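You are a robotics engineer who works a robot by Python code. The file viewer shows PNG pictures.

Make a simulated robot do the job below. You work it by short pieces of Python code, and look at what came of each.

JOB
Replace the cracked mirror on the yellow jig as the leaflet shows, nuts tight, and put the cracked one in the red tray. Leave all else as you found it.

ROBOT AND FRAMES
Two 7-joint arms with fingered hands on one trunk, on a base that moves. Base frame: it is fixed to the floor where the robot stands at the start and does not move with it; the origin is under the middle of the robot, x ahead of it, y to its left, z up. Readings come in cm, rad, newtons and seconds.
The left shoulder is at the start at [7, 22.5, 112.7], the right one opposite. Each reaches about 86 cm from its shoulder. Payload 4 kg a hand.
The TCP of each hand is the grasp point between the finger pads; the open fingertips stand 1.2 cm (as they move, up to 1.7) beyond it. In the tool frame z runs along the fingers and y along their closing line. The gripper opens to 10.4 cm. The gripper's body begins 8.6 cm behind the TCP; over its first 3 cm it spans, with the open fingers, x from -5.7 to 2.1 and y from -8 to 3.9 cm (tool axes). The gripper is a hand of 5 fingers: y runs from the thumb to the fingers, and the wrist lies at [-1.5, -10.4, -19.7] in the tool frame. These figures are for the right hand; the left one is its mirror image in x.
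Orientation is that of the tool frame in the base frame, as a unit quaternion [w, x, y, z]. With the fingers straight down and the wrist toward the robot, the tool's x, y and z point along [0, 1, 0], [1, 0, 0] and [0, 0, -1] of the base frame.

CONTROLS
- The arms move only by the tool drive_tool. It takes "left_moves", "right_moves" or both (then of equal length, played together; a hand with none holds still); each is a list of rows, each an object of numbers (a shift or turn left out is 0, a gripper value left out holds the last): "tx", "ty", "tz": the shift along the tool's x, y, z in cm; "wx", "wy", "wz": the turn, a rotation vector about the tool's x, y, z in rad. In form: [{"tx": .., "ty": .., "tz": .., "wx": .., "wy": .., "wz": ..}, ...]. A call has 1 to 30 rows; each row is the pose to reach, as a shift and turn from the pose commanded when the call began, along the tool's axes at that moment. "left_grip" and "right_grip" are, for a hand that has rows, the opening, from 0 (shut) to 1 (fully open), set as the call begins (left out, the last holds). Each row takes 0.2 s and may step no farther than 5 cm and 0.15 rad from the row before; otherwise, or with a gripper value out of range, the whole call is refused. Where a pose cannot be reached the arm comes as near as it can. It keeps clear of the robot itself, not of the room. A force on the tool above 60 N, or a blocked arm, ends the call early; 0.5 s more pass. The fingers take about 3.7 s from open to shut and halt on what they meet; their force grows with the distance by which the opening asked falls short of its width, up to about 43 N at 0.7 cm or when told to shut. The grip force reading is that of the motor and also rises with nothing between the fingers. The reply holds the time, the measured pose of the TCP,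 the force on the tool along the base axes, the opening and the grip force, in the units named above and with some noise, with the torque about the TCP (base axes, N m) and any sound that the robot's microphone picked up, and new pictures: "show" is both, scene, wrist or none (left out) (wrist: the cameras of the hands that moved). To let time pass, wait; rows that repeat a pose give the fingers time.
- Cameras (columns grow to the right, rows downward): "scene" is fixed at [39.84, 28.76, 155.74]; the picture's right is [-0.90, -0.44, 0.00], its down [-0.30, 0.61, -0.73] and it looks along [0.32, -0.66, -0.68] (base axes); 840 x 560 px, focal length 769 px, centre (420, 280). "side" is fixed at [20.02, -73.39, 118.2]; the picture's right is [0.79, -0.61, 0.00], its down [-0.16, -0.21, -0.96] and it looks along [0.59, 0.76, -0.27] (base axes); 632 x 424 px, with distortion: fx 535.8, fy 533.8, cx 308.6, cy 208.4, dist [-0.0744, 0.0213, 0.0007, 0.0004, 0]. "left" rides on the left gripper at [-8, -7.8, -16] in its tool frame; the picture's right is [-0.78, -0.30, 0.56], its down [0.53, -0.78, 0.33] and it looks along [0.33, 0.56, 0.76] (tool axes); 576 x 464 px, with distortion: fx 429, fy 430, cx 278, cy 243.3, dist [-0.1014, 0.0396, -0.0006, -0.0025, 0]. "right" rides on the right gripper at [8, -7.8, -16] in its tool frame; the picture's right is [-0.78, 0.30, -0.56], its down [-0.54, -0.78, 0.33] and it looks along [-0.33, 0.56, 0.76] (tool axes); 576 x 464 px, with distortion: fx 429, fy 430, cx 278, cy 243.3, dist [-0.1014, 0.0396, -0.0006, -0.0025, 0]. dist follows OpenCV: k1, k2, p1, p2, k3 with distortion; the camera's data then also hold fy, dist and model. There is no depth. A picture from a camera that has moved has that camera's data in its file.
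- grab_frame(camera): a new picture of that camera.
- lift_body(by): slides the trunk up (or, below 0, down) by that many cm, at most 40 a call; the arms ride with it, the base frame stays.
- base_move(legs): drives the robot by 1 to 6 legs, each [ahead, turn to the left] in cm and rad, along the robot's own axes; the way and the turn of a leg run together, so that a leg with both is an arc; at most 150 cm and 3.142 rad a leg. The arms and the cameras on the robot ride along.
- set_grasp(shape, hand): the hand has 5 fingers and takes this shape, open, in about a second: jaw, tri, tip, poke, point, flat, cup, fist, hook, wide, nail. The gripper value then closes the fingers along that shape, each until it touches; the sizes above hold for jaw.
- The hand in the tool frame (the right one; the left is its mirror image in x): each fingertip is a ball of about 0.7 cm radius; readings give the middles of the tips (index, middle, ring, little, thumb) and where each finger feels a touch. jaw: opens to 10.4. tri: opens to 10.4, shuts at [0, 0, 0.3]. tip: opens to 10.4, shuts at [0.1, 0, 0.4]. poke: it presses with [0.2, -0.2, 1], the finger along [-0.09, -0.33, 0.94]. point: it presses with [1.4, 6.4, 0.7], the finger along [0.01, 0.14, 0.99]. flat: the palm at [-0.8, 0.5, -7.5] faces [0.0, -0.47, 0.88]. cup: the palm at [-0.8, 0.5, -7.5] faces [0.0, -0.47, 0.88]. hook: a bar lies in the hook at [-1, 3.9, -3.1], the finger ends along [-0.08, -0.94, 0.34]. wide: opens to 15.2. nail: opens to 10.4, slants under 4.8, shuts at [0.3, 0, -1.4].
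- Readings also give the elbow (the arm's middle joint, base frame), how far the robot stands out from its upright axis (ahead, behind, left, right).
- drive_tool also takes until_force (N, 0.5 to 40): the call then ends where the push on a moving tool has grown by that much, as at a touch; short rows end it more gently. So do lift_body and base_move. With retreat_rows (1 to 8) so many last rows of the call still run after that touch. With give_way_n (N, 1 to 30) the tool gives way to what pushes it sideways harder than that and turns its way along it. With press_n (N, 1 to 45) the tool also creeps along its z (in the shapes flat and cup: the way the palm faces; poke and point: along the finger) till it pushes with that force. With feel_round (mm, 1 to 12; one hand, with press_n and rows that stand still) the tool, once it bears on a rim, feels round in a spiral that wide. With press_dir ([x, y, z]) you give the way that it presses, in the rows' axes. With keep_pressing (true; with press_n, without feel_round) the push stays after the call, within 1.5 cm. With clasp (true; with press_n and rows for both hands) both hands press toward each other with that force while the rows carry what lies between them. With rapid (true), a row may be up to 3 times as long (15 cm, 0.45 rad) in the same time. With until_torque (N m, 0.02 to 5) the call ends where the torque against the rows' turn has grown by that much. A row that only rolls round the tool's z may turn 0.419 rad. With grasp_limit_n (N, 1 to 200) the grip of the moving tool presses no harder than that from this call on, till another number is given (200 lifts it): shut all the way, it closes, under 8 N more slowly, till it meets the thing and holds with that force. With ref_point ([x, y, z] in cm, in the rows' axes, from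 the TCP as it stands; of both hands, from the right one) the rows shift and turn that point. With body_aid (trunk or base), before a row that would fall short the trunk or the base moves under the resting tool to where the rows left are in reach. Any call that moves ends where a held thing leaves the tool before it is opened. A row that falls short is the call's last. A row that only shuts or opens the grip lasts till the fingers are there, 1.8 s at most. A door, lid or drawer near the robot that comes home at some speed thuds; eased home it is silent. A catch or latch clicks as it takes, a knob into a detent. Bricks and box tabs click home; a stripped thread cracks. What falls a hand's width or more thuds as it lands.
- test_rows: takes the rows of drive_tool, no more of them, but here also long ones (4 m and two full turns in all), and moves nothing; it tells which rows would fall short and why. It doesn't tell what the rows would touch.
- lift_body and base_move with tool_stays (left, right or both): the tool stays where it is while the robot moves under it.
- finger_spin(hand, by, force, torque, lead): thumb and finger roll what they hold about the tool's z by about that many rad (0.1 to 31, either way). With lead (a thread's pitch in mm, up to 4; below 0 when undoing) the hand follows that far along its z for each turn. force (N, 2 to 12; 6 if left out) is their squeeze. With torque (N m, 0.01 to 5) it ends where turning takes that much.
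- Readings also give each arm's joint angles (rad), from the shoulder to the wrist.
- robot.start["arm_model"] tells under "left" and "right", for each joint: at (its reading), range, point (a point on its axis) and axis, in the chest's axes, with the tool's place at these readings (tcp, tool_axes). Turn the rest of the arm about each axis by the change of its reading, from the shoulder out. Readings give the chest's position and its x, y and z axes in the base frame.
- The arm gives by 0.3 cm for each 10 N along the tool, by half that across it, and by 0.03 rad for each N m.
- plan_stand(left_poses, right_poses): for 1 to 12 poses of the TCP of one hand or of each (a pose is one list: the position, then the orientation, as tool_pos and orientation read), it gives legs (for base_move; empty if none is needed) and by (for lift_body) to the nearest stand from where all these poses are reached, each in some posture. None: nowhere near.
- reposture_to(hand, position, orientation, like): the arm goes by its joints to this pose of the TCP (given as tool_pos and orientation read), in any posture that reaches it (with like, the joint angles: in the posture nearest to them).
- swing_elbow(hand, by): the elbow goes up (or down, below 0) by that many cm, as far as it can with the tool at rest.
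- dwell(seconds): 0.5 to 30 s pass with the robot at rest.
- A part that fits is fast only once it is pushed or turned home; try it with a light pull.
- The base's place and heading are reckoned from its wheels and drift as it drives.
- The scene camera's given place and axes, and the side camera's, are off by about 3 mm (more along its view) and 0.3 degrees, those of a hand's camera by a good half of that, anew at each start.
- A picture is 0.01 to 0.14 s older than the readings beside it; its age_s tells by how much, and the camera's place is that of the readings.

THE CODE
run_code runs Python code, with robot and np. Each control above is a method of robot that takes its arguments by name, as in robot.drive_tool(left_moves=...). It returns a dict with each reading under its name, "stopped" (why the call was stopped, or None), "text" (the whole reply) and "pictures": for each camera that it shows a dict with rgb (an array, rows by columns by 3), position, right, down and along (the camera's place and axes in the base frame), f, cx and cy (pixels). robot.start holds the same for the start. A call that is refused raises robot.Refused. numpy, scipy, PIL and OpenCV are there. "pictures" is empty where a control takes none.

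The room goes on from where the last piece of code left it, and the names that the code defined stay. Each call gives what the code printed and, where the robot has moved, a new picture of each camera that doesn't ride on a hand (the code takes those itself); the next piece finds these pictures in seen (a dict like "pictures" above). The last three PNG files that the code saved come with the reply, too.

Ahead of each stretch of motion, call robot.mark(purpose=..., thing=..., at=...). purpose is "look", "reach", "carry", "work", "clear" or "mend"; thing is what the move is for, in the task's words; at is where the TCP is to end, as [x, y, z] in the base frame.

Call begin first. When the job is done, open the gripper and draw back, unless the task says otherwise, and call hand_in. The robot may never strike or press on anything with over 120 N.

Request:
begin()

```text
The code runs in /workdir/runs/start0.
t: 0.0
left_tool_pos: [57.17, 5.11, 102.93]
left_orientation: [0.0, 0.707, 0.707, -0.001]
left_force: [0.1, -0.1, 0.4]
left_ft_torque: [-0.01, 0.01, -0.01]
left_gripper_width: 10.38
left_grasp_force: 0.1
left_shape: jaw
left_fingertips: [[-0.61, 5.8, 0.39], [0.97, 5.88, 0.39], [2.81, 6.02, 0.0], [4.31, 5.6, -1.87], [-0.01, -5.91, 0.2]]
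left_joint angles: [1.173, 0.185, -0.721, 1.756, 0.524, -2.011, 0.836]
left_elbow: [37.54, 27.03, 101.19]
right_tool_pos: [45.89, -32.2, 110.69]
right_orientation: [0.0, 0.707, 0.707, -0.001]
right_force: [-0.2, 0.6, 0.0]
right_ft_torque: [0.01, -0.01, 0.0]
right_gripper_width: 10.39
right_grasp_force: 0.1
right_shape: jaw
right_fingertips: [[0.61, 5.79, 0.35], [-1.09, 5.9, 0.4], [-2.8, 5.95, -0.02], [-4.25, 5.67, -1.91], [-0.03, -5.92, 0.21]]
right_joint angles: [-0.037, 2.093, 0.372, 2.096, 1.758, -1.056, 0.745]
right_elbow: [9.45, -50.97, 129.78]
trunk travel left (down, up): [-62.2, 31.8]
robot x, y, heading: [-0.48, 0.29, 0.0]
stands out: [64.8, 27.0, 34.1, 58.9]
chest position: [-0.08, 0.08, 112.64]
chest axes: [[1.0, 0.0, -0.0002], [0.0, 1.0, 0.0001], [0.0002, -0.0001, 1.0]]
at 0 s; pictures: scene, side
```

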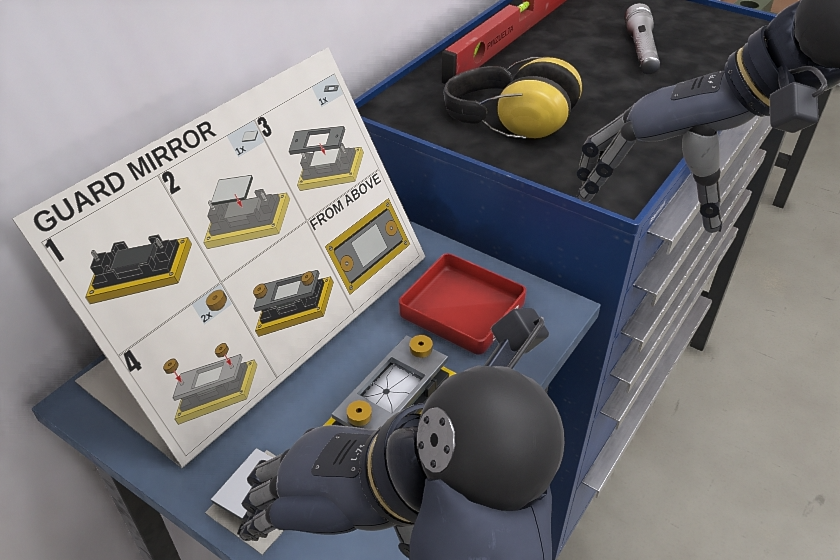

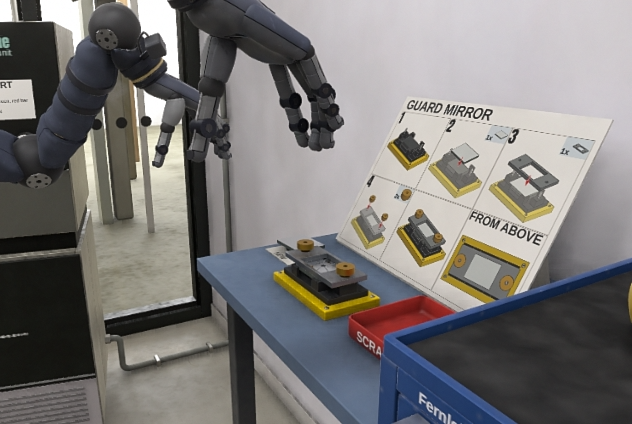

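```python
from PIL import Image
import cv2, json
print(robot.start.keys())
print(robot.start['arm_model'])
P={}
for c in ['scene','side','left','right']:
    r=robot.grab_frame(camera=c)
    P[c]=r['pictures'][c]
    print(c,{k:v for k,v in P[c].items() if k!='rgb'})
def save(p,name,box=None,s=1):
    im=Image.fromarray(p['rgb'] if isinstance(p,dict) else p)
    if box: im=im.crop(box)
    im=im.resize((int(im.width*s),int(im.height*s)),Image.LANCZOS)
    im.save(name)
save(P['scene'],'a.png',(0,30,440,480),3)
save(P['left'],'b.png',None,2)
save(P['right'],'c.png',None,2)
```

```text
dict_keys(['stopped', 'text', 't', 'left_tool_pos', 'left_orientation', 'left_force', 'left_ft_torque', 'left_gripper_width', 'left_grasp_force', 'left_shape', 'left_fingertips', 'left_joint angles', 'left_elbow', 'right_tool_pos', 'right_orientation', 'right_force', 'right_ft_torque', 'right_gripper_width', 'right_grasp_force', 'right_shape', 'right_fingertips', 'right_joint angles', 'right_elbow', 'trunk travel left (down, up)', 'robot x, y, heading', 'stands out', 'chest position', 'chest axes', 'pictures', 'arm_model'])
{'left': {'at': [1.17373, 0.18535, -0.721, 1.75615, 0.52308, -2.0101, 0.83636], 'range': [[-1.15192, 2.96706], [-0.40143, 2.56563], [-2.56563, 2.56563], [0.03491, 2.51327], [-2.86234, 2.86234], [-2.00713, 2.00713], [-3.00197, 3.00197]], 'point': [[6.98, 15.51, 0.01], [6.98, 22.51, 0.0], [15.96, 24.34, -3.76], [37.7, 27.29, -11.24], [41.9, 20.76, -4.76], [46.72, 6.6, 10.1], [50.03, 6.6, 5.7]], 'axis': [[0.0, -1.0, 0.0001], [0.3866, 0.0001, 0.9223], [-0.9065, -0.1842, 0.38], [-0.1276, -0.7383, -0.6622], [-0.2286, 0.6716, -0.7048], [-0.5926, -0.6703, -0.4466], [-0.6018, 0.0, 0.7986]], 'slides': [False, False, False, False, False, False, False], 'tcp': [57.16, 5.1, -9.63], 'tool_axes':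 [[-0.0002, 1.0, -0.0001], [1.0, 0.0002, 0.0], [0.0, -0.0001, -1.0]]}, 'right': {'at': [-0.03735, 2.09178, 0.37106, 2.09666, 1.7572, -1.05662, 0.74595], 'range': [[-1.15192, 2.96706], [-0.40143, 2.56563], [-2.56563, 2.56563], [0.03491, 2.51327], [-2.86234, 2.86234], [-2.00713, 2.00713], [-3.00197, 3.00197]], 'point': [[6.98, -15.49, 0.01], [6.98, -22.49, 0.01], [7.16, -31.07, 4.94], [9.48, -50.74, 16.99], [18.46, -46.2, 18.05], [35.45, -33.73, 17.88], [38.76, -33.73, 13.49]], 'axis': [[0.0, -1.0, 0.0001], [-0.9993, 0.0, 0.0372], [0.0185, -0.8673, 0.4975], [-0.3323, 0.464, 0.8212], [0.8063, 0.5914, -0.0079], [0.5425, -0.7341, 0.4085], [0.6019, 0.0003, -0.7986]], 'slides': [False, False, False, False, False, False, False], 'tcp': [45.9, -32.22, -1.84], 'tool_axes': [[-0.0006, 1.0, -0.0001], [1.0, 0.0006, 0.0001], [0.0001, -0.0001, -1.0]]}}
scene {'position': array([ 39.84,  28.76, 155.74]), 'right': array([-0.898 , -0.4401,  0.    ]), 'down': array([-0.3009,  0.614 , -0.7297]), 'along': array([ 0.3211, -0.6553, -0.6837]), 'f': 769.3, 'cx': 420.0, 'cy': 280.0, 'age_s': 0.016}
side {'position': array([ 20.02, -73.39, 118.2 ]), 'right': array([ 0.7928, -0.6095,  0.    ]), 'down': array([-0.1648, -0.2144, -0.9627]), 'along': array([ 0.5868,  0.7632, -0.2705]), 'f': 535.8, 'cx': 308.6, 'cy': 208.4, 'fy': 533.8, 'dist': array([-0.0744,  0.0213,  0.0007,  0.0004,  0.    ]), 'model': 'radial', 'age_s': 0.033}
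left {'position': array([ 49.45,  -2.84, 118.93]), 'right': array([-0.295 , -0.7764, -0.557 ]), 'down': array([-0.7784,  0.5333, -0.3312]), 'along': array([ 0.5542,  0.3358, -0.7617]), 'f': 429.0, 'cx': 278.0, 'cy': 243.3, 'fy': 430.0, 'dist': array([-0.1014,  0.0396, -0.0006, -0.0025,  0.    ]), 'model': 'radial', 'age_s': 0.036}
right {'position': array([ 38.18, -24.18, 126.75]), 'right': array([ 0.2952, -0.7765,  0.5566]), 'down': array([-0.7781, -0.5335, -0.3317]), 'along': array([ 0.5546, -0.3352, -0.7617]), 'f': 429.0, 'cx': 278.0, 'cy': 243.3, 'fy': 430.0, 'dist': array([-0.1014,  0.0396, -0.0006, -0.0025,  0.    ]), 'model': 'radial', 'age_s': 0.027}
at 0 s; pictures: a.png, b.png, c.png
```

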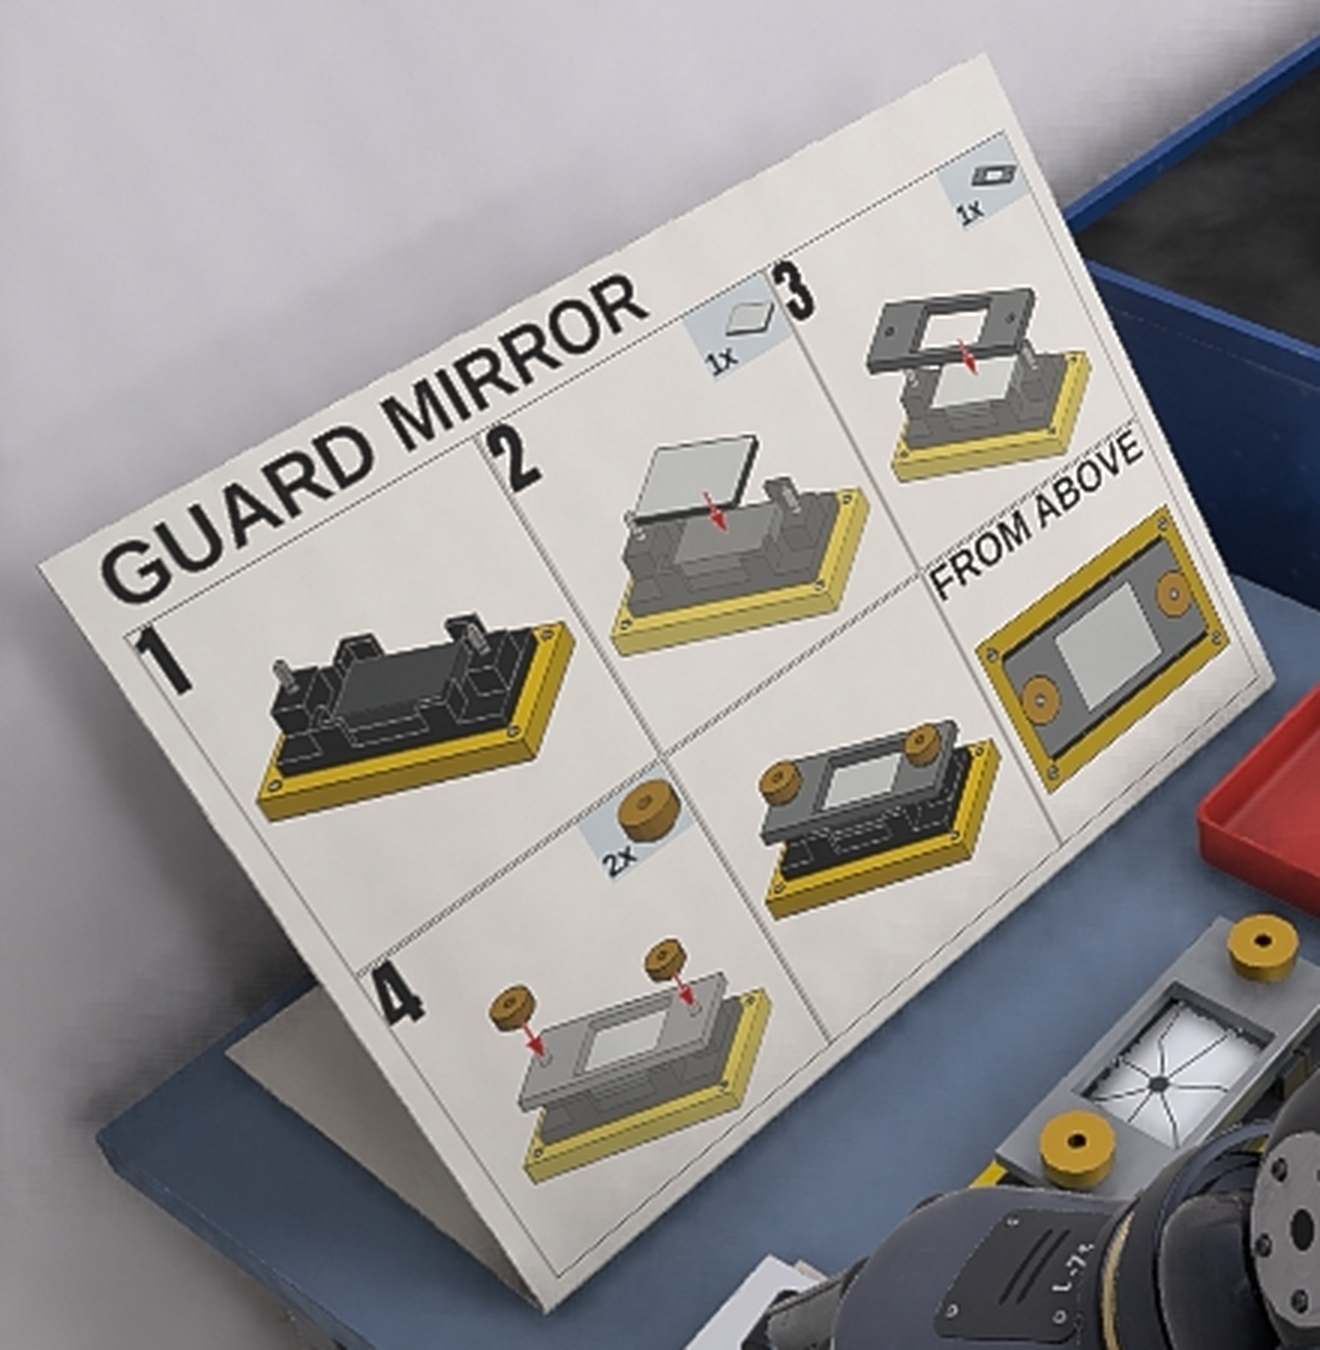

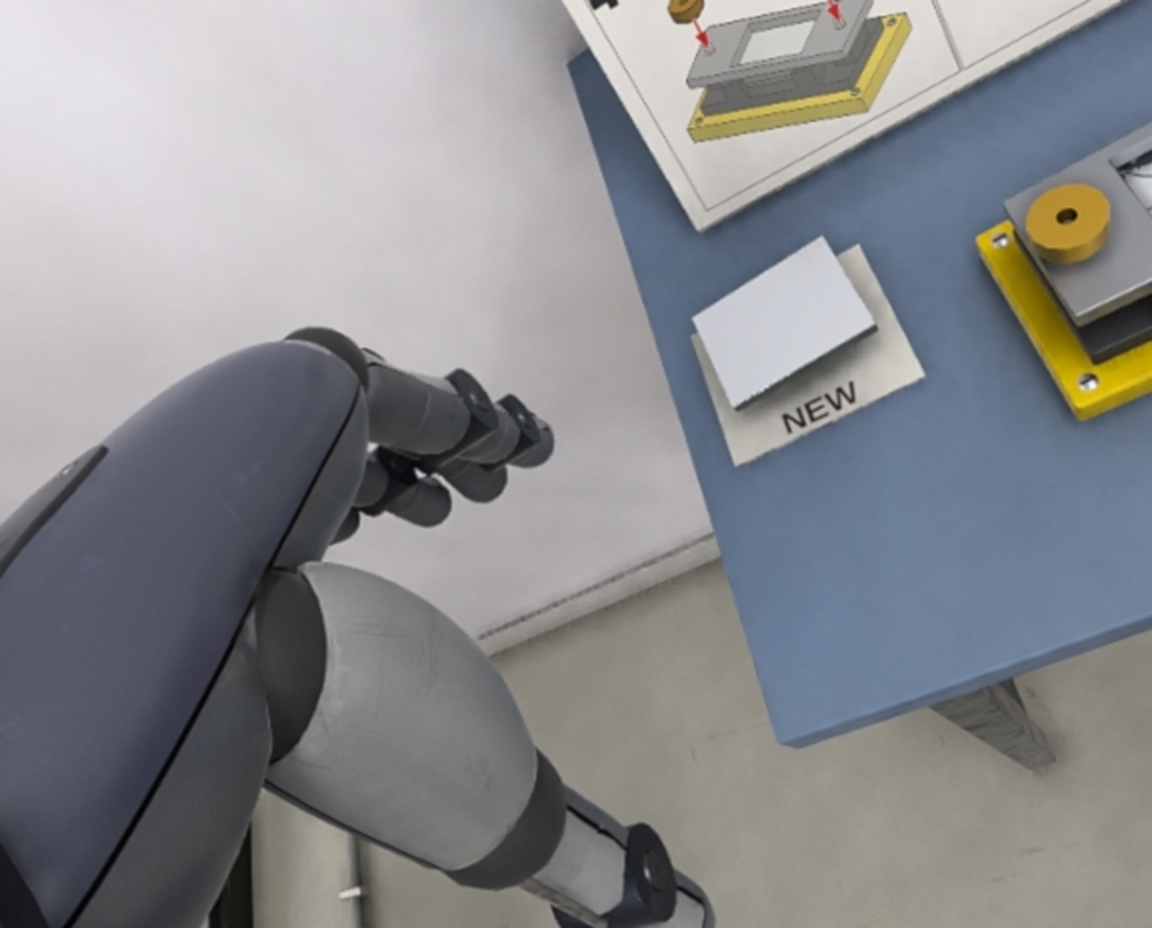

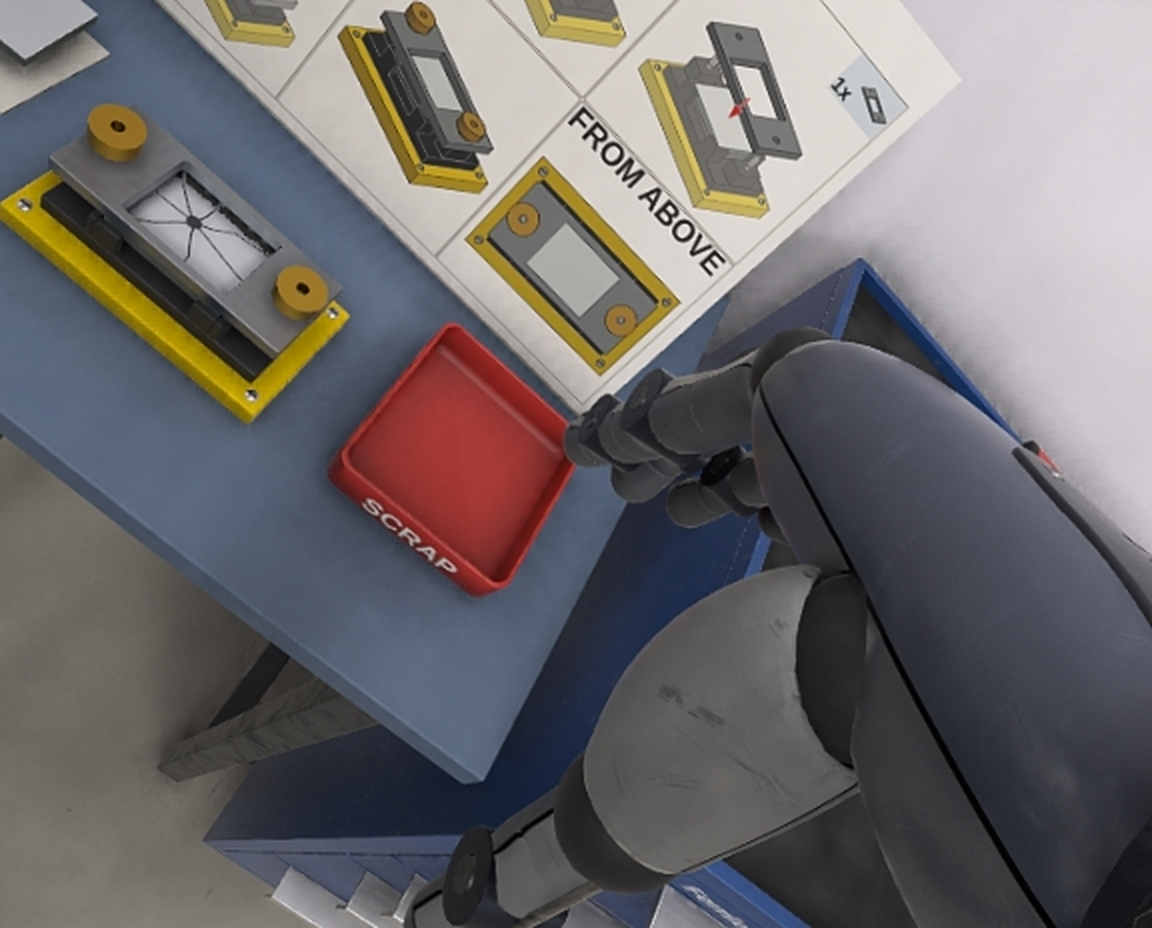

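```python
def avg(c,n=6):
    ps=[robot.grab_frame(camera=c)['pictures'][c] for i in range(n)]
    p=dict(ps[-1]); p['rgb']=np.mean([q['rgb'].astype(float) for q in ps],0).round().astype(np.uint8)
    for k in ['position','right','down','along']:
        p[k]=np.mean([q[k] for q in ps],0)
    return p
from PIL import ImageDraw
def zoom(p,name,box,s,pts=None,step=10):
    im=Image.fromarray(p['rgb']).crop(box)
    im=im.resize((int(im.width*s),int(im.height*s)),Image.BICUBIC)
    d=ImageDraw.Draw(im)
    for u in range((box[0]//step+1)*step,box[2],step):
        x=(u-box[0]+0.5)*s; d.line([x,0,x,8],fill=(255,0,255)); d.text((x+2,8),str(u),fill=(255,0,255))
    for v in range((box[1]//step+1)*step,box[3],step):
        y=(v-box[1]+0.5)*s; d.line([0,y,8,y],fill=(255,0,255)); d.text((10,y-5),str(v),fill=(255,0,255))
    if pts is not None:
        for (u,v) in pts:
            x=(u-box[0]+0.5)*s;y=(v-box[1]+0.5)*s
            d.ellipse([x-2,y-2,x+2,y+2],outline=(255,0,0),fill=(255,0,0))
    im.save(name)
for c in P: P[c]=avg(c)
P0=dict(P)
zoom(P['scene'],'a.png',(310,320,470,440),8)
zoom(P['side'],'b.png',(255,225,395,330),9)
zoom(P['right'],'c.png',(0,30,190,220),6)
```

```text
at 0 s; pictures: a.png, b.png, c.png
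```

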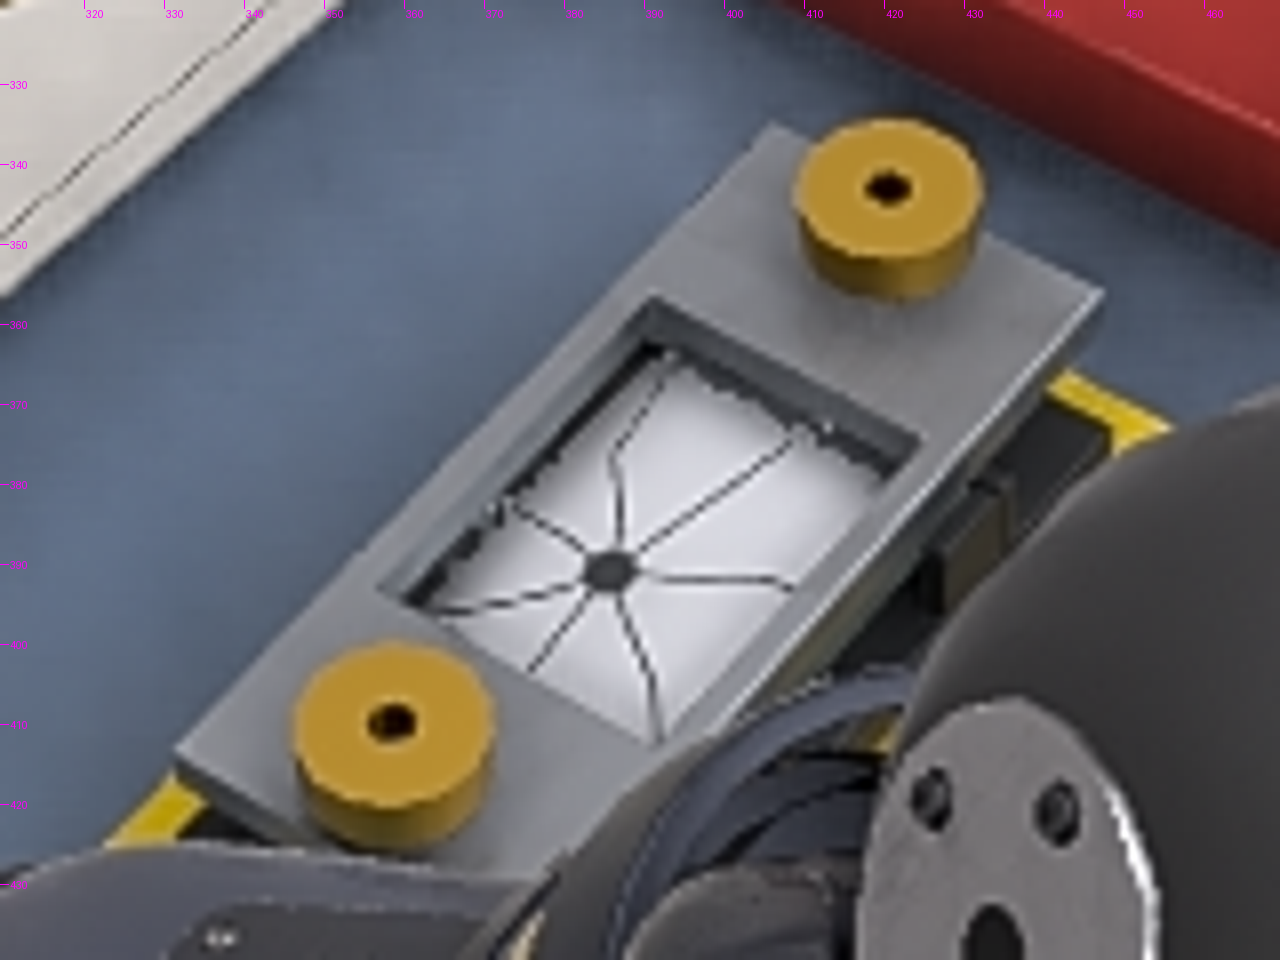

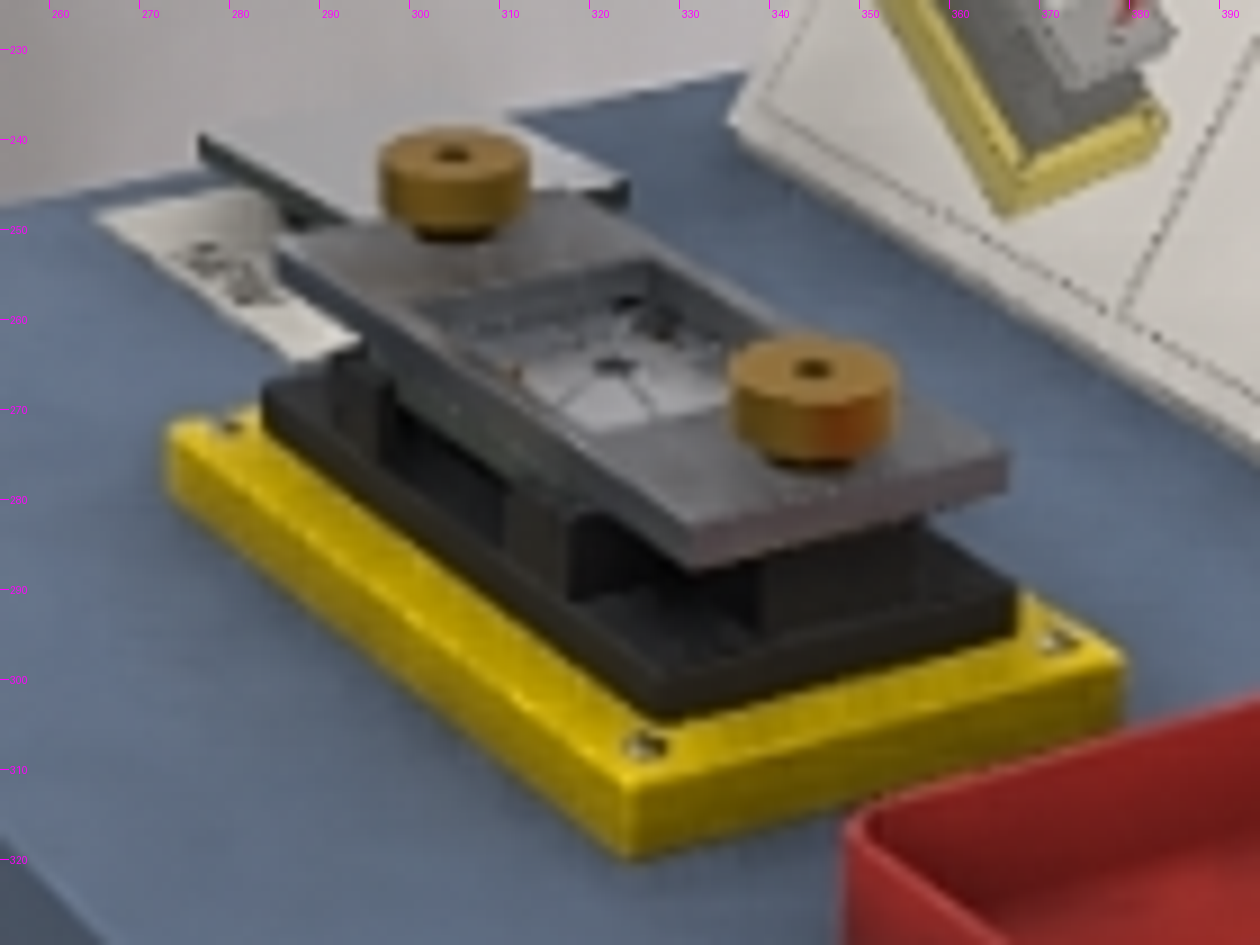

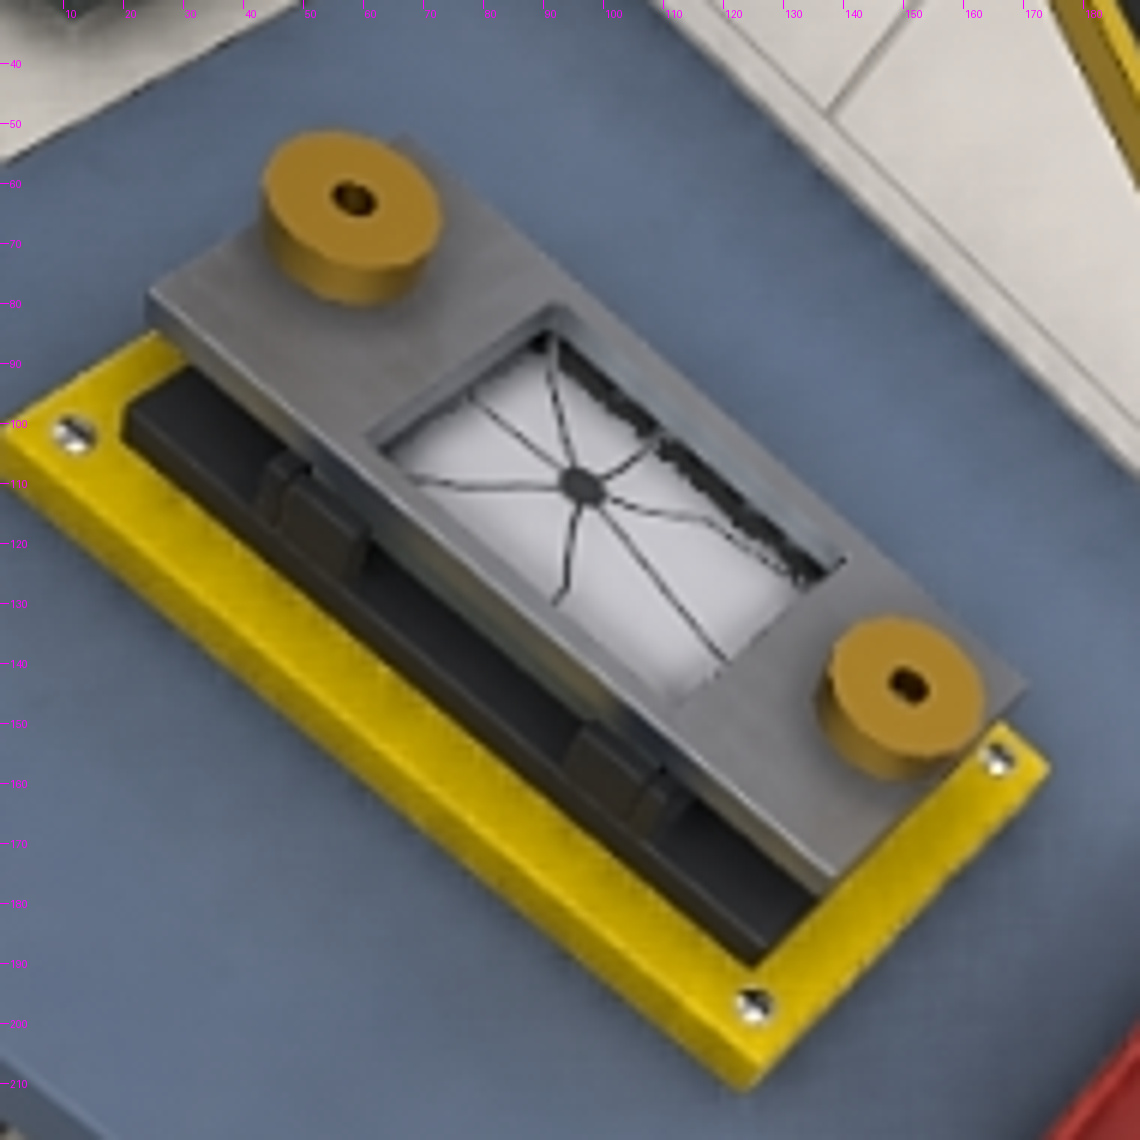

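```python
def ray(p,uv):
    K=np.array([[p['f'],0,p['cx']],[0,p.get('fy',p['f']),p['cy']],[0,0,1.]])
    d=np.array(p.get('dist',np.zeros(5)),float)
    x,y=cv2.undistortPointsIter(np.array([[uv]],float),K,d,None,None,(3,100,1e-9))[0,0]
    v=x*p['right']+y*p['down']+p['along']
    return np.array(p['position'],float),v/np.linalg.norm(v)
def proj(p,X):
    K=np.array([[p['f'],0,p['cx']],[0,p.get('fy',p['f']),p['cy']],[0,0,1.]])
    d=np.array(p.get('dist',np.zeros(5)),float)
    X=np.atleast_2d(np.array(X,float))-p['position']
    C=X@np.array([p['right'],p['down'],p['along']]).T
    return cv2.projectPoints(C,np.zeros(3),np.zeros(3),K,d)[0][:,0]
def tri(obs):
    A=np.zeros((3,3));b=np.zeros(3)
    for p,uv in obs:
        o,v=ray(p,uv);M=np.eye(3)-np.outer(v,v);A+=M;b+=M@o
    X=np.linalg.solve(A,b)
    return X.round(2),[ (proj(p,X)[0]-uv).round(1) for p,uv in obs]
def onz(p,uv,z):
    o,v=ray(p,uv);return (o+v*(z-o[2])/v[2]).round(2)
def zp(box,s,x,y): return (box[0]+x/s-0.5,box[1]+y/s-0.5)
sc=lambda x,y:(P0['scene'],zp((310,320),8,x,y))
sd=lambda x,y:(P0['side'],zp((255,225),9,x,y))
rt=lambda x,y:(P0['right'],zp((0,30),6,x,y))
lf=lambda x,y:(P0['left'],zp((0,0),2,x,y))
print('nutL',tri([sc(392,722),sd(453,154),rt(353,199),lf(1067,216)]))
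print('nutR',tri([sc(888,187),sd(812,369),rt(908,686)]))
print('plate near R',tri([sc(1103,290),sd(694,528),rt(836,877)]))
print('plate far R',tri([sc(772,122),sd(1009,451),rt(1029,682)]))
print('plate near L',tri([sd(277,243),rt(148,290),lf(1078,316)]))
print('plate far L',tri([sc(175,750),rt(405,135),lf(1004,203)]))
print('win farR',tri([sc(652,294),rt(848,558)]))
print('win nearR',tri([sc(922,438),rt(675,706),sd(590,435)]))
print('win farL',tri([sc(378,588),rt(557,302),sd(650,258)]))
print('screw nearR',tri([sd(646,745),rt(753,1004)]))
print('screw farR',tri([sd(1056,640),rt(997,758)]))
print('screw nearL',tri([sd(227,425),rt(74,435),lf(1087,382)]))
print('yellow nearR bottom',tri([sd(632,860),rt(745,1094)]))
zoom(P['left'],'a.png',(330,60,576,250),5)
zoom(P['scene'],'b.png',(75,165,305,315),6)
zoom(P['side'],'c.png',(340,90,620,320),5)
```

```text
nutL (array([ 66.79, -12.05,  91.38]), [array([1. , 3.9]), array([ 1.8, -0.8]), array([-1.3, -1.4]), array([ 3.5, -3.1])])
nutR (array([ 65.04, -23.25,  91.53]), [array([1.8, 2.7]), array([ 2.1, -1.4]), array([ 0.1, -0.3])])
plate near R (array([ 62.1 , -24.04,  90.04]), [array([1.5, 2.6]), array([ 2.1, -1.6]), array([0.1, 0.4])])
plate far R (array([ 67.69, -24.81,  90.08]), [array([1.6, 2.7]), array([ 2.2, -1.7]), array([-0.1,  0. ])])
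plate near L (array([ 64.18, -10.41,  89.74]), [array([1.2, 0.1]), array([-2.8, -0.9]), array([ 1.8, -0.7])])
plate far L (array([ 69.91, -11.42,  89.8 ]), [array([0.1, 3.4]), array([-0. , -1.2]), array([ 2.8, -4.3])])
win farR (array([ 67.87, -21.26,  90.09]), [array([1. , 1.5]), array([ 1.7, -1.1])])
win nearR (array([ 63.12, -20.46,  90.07]), [array([2.1, 3. ]), array([-0.1, -0.1]), array([ 2.5, -1.6])])
win farL (array([ 68.67, -15.01,  89.98]), [array([1.8, 2.4]), array([ 0.1, -0.6]), array([ 1.7, -0.9])])
screw nearR (array([ 61.09, -24.  ,  86.68]), [array([ 1. , -0.5]), array([-1.2,  0.8])])
screw farR (array([ 68.3 , -25.11,  86.73]), [array([ 0.9, -0.6]), array([-1.1,  0.7])])
screw nearL (array([63.37, -9.99, 86.43]), [array([1.1, 0.4]), array([-2.9, -1.5]), array([ 2.3, -0.7])])
yellow nearR bottom (array([ 60.26, -24.72,  85.37]), [array([ 1. , -0.5]), array([-1.2,  0.8])])
at 0 s; pictures: a.png, b.png, c.png
```

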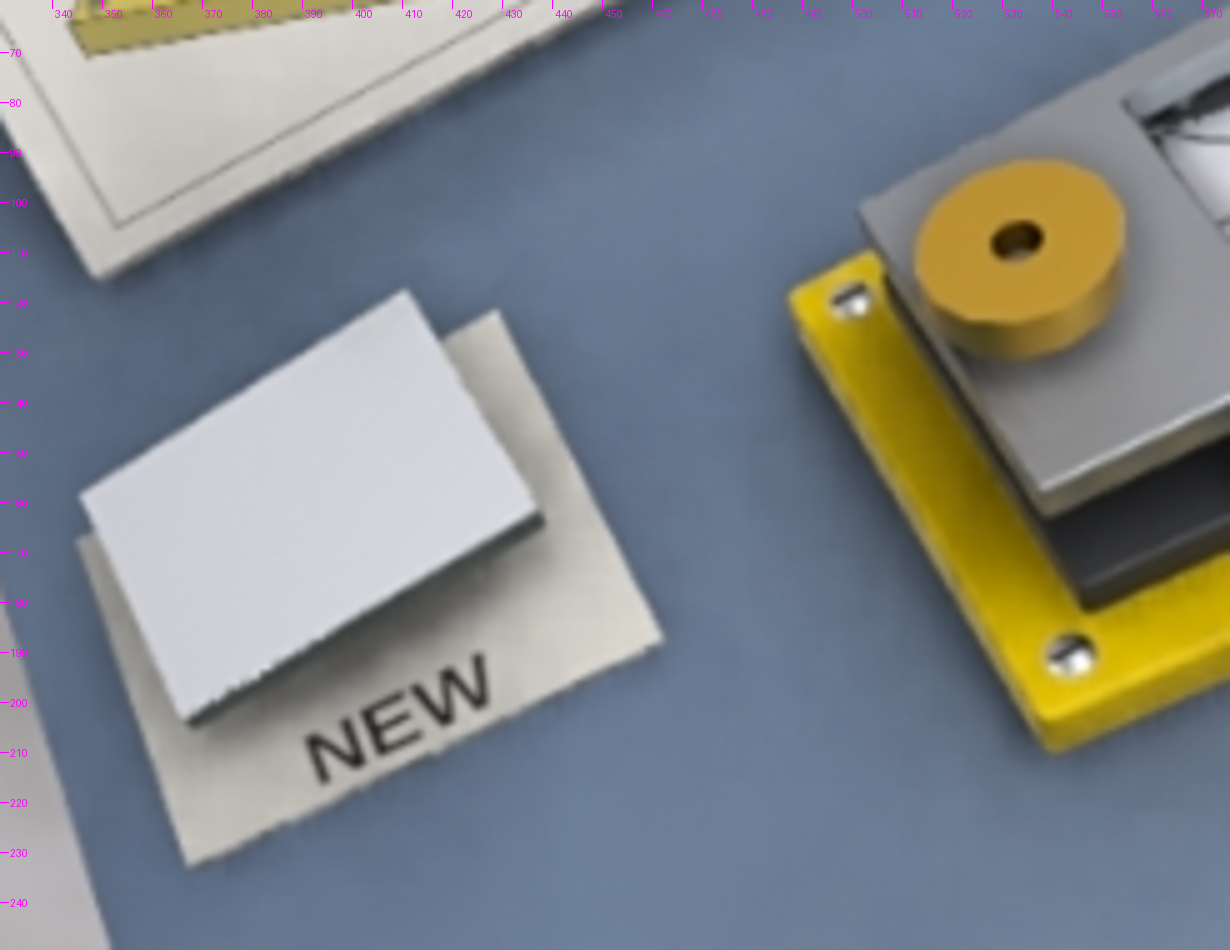

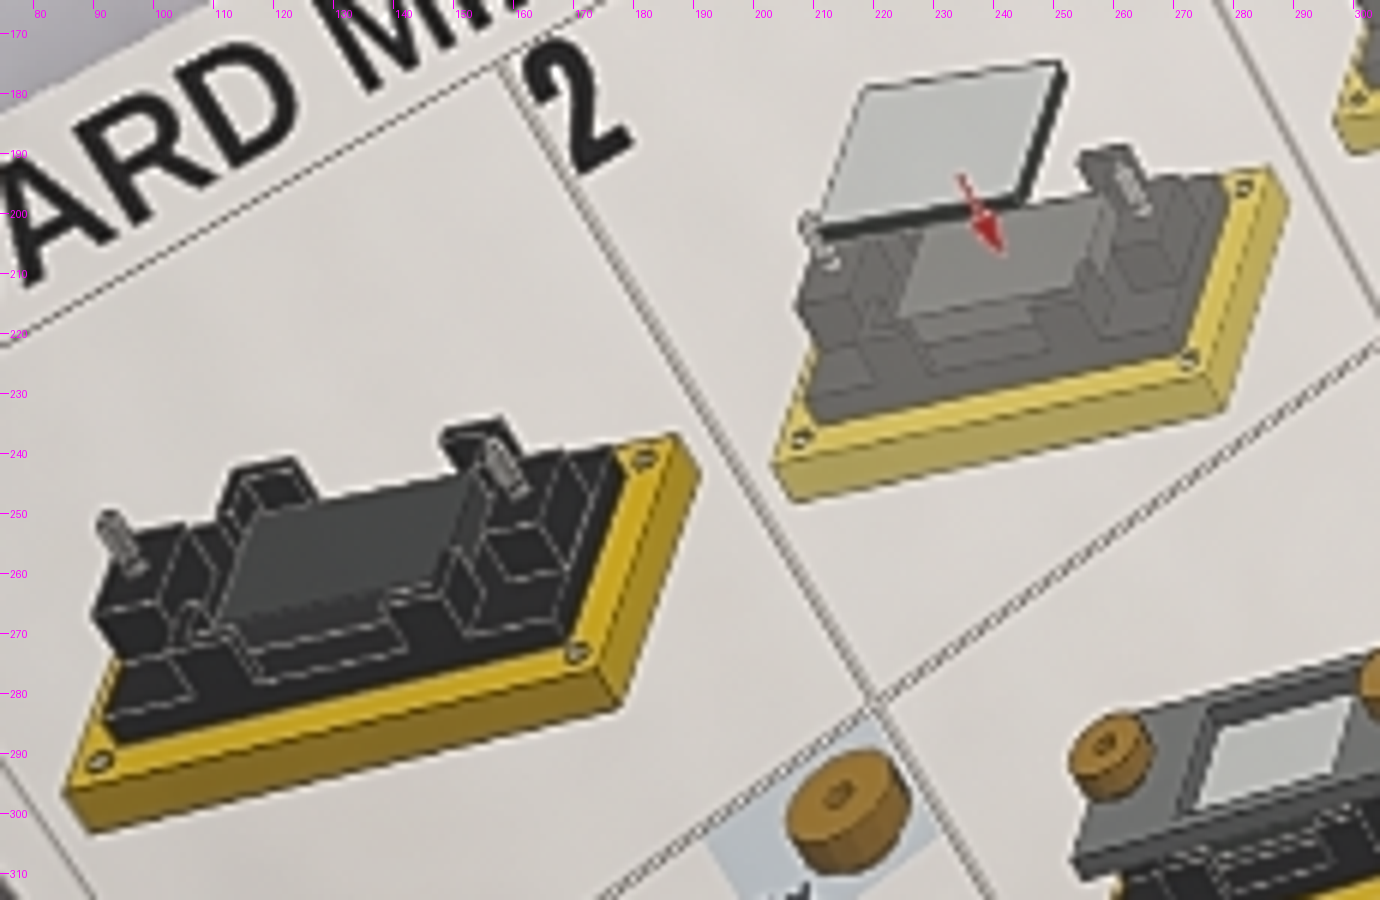

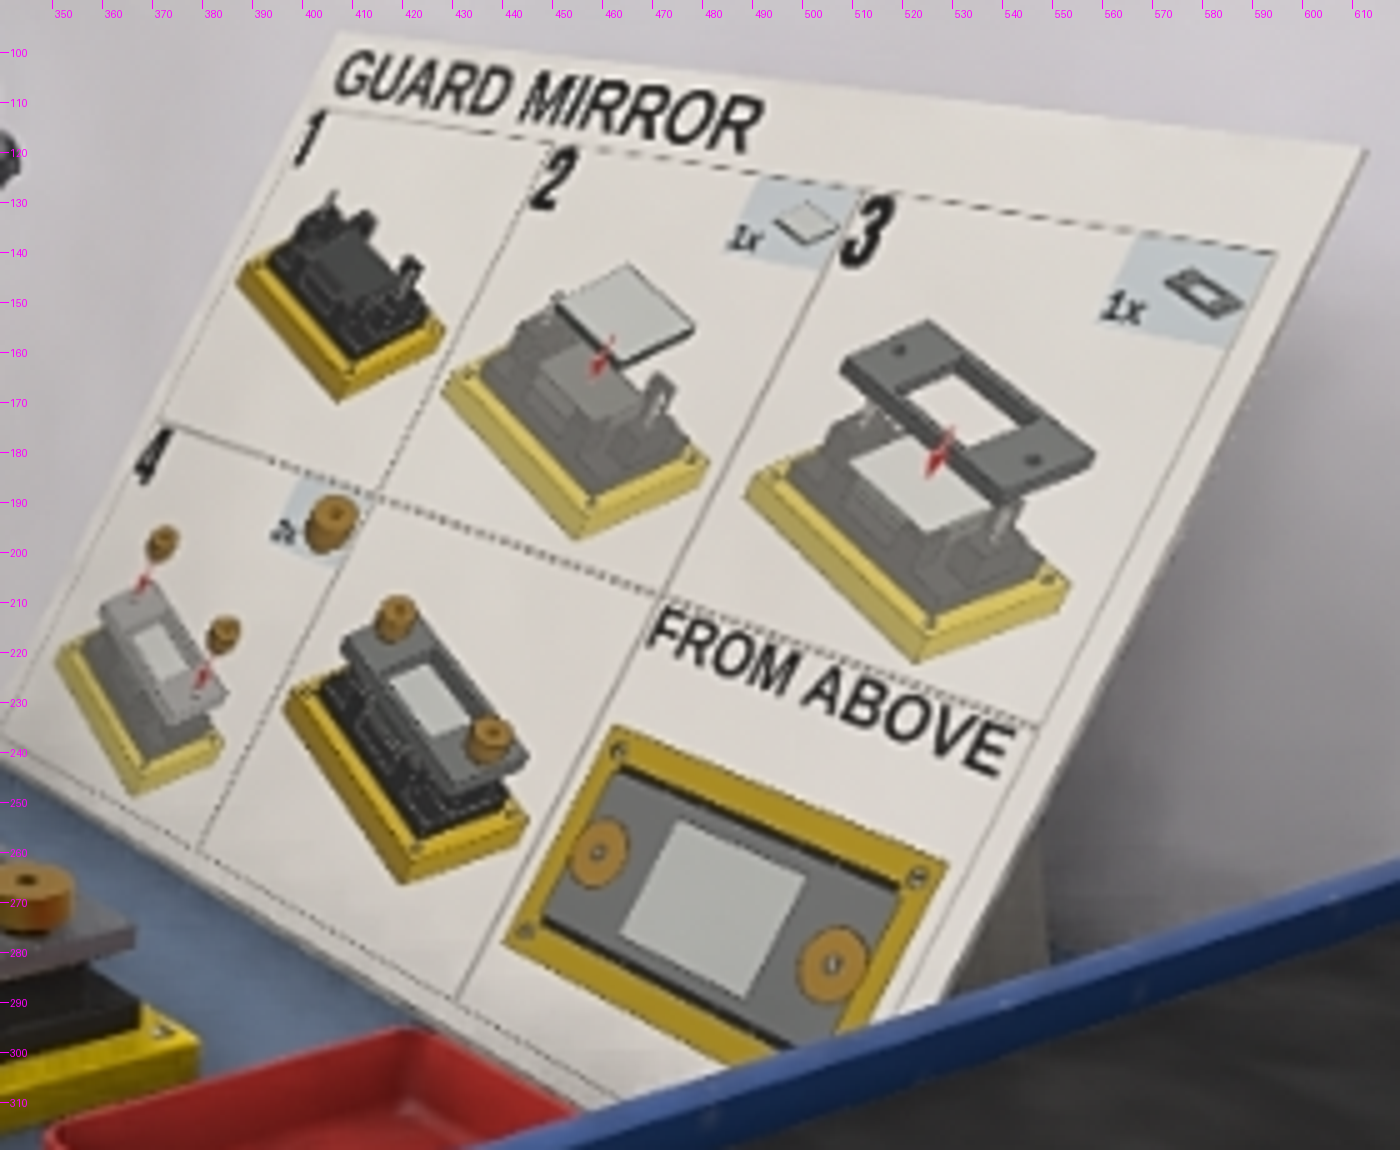

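```python
zoom(P['scene'],'a.png',(160,200,680,560),2.7,step=20)
zoom(P['side'],'b.png',(180,200,480,424),4.5,step=20)
zoom(P['right'],'c.png',(0,0,460,440),3,step=20)
```

```text
at 0 s; pictures: a.png, b.png, c.png
```

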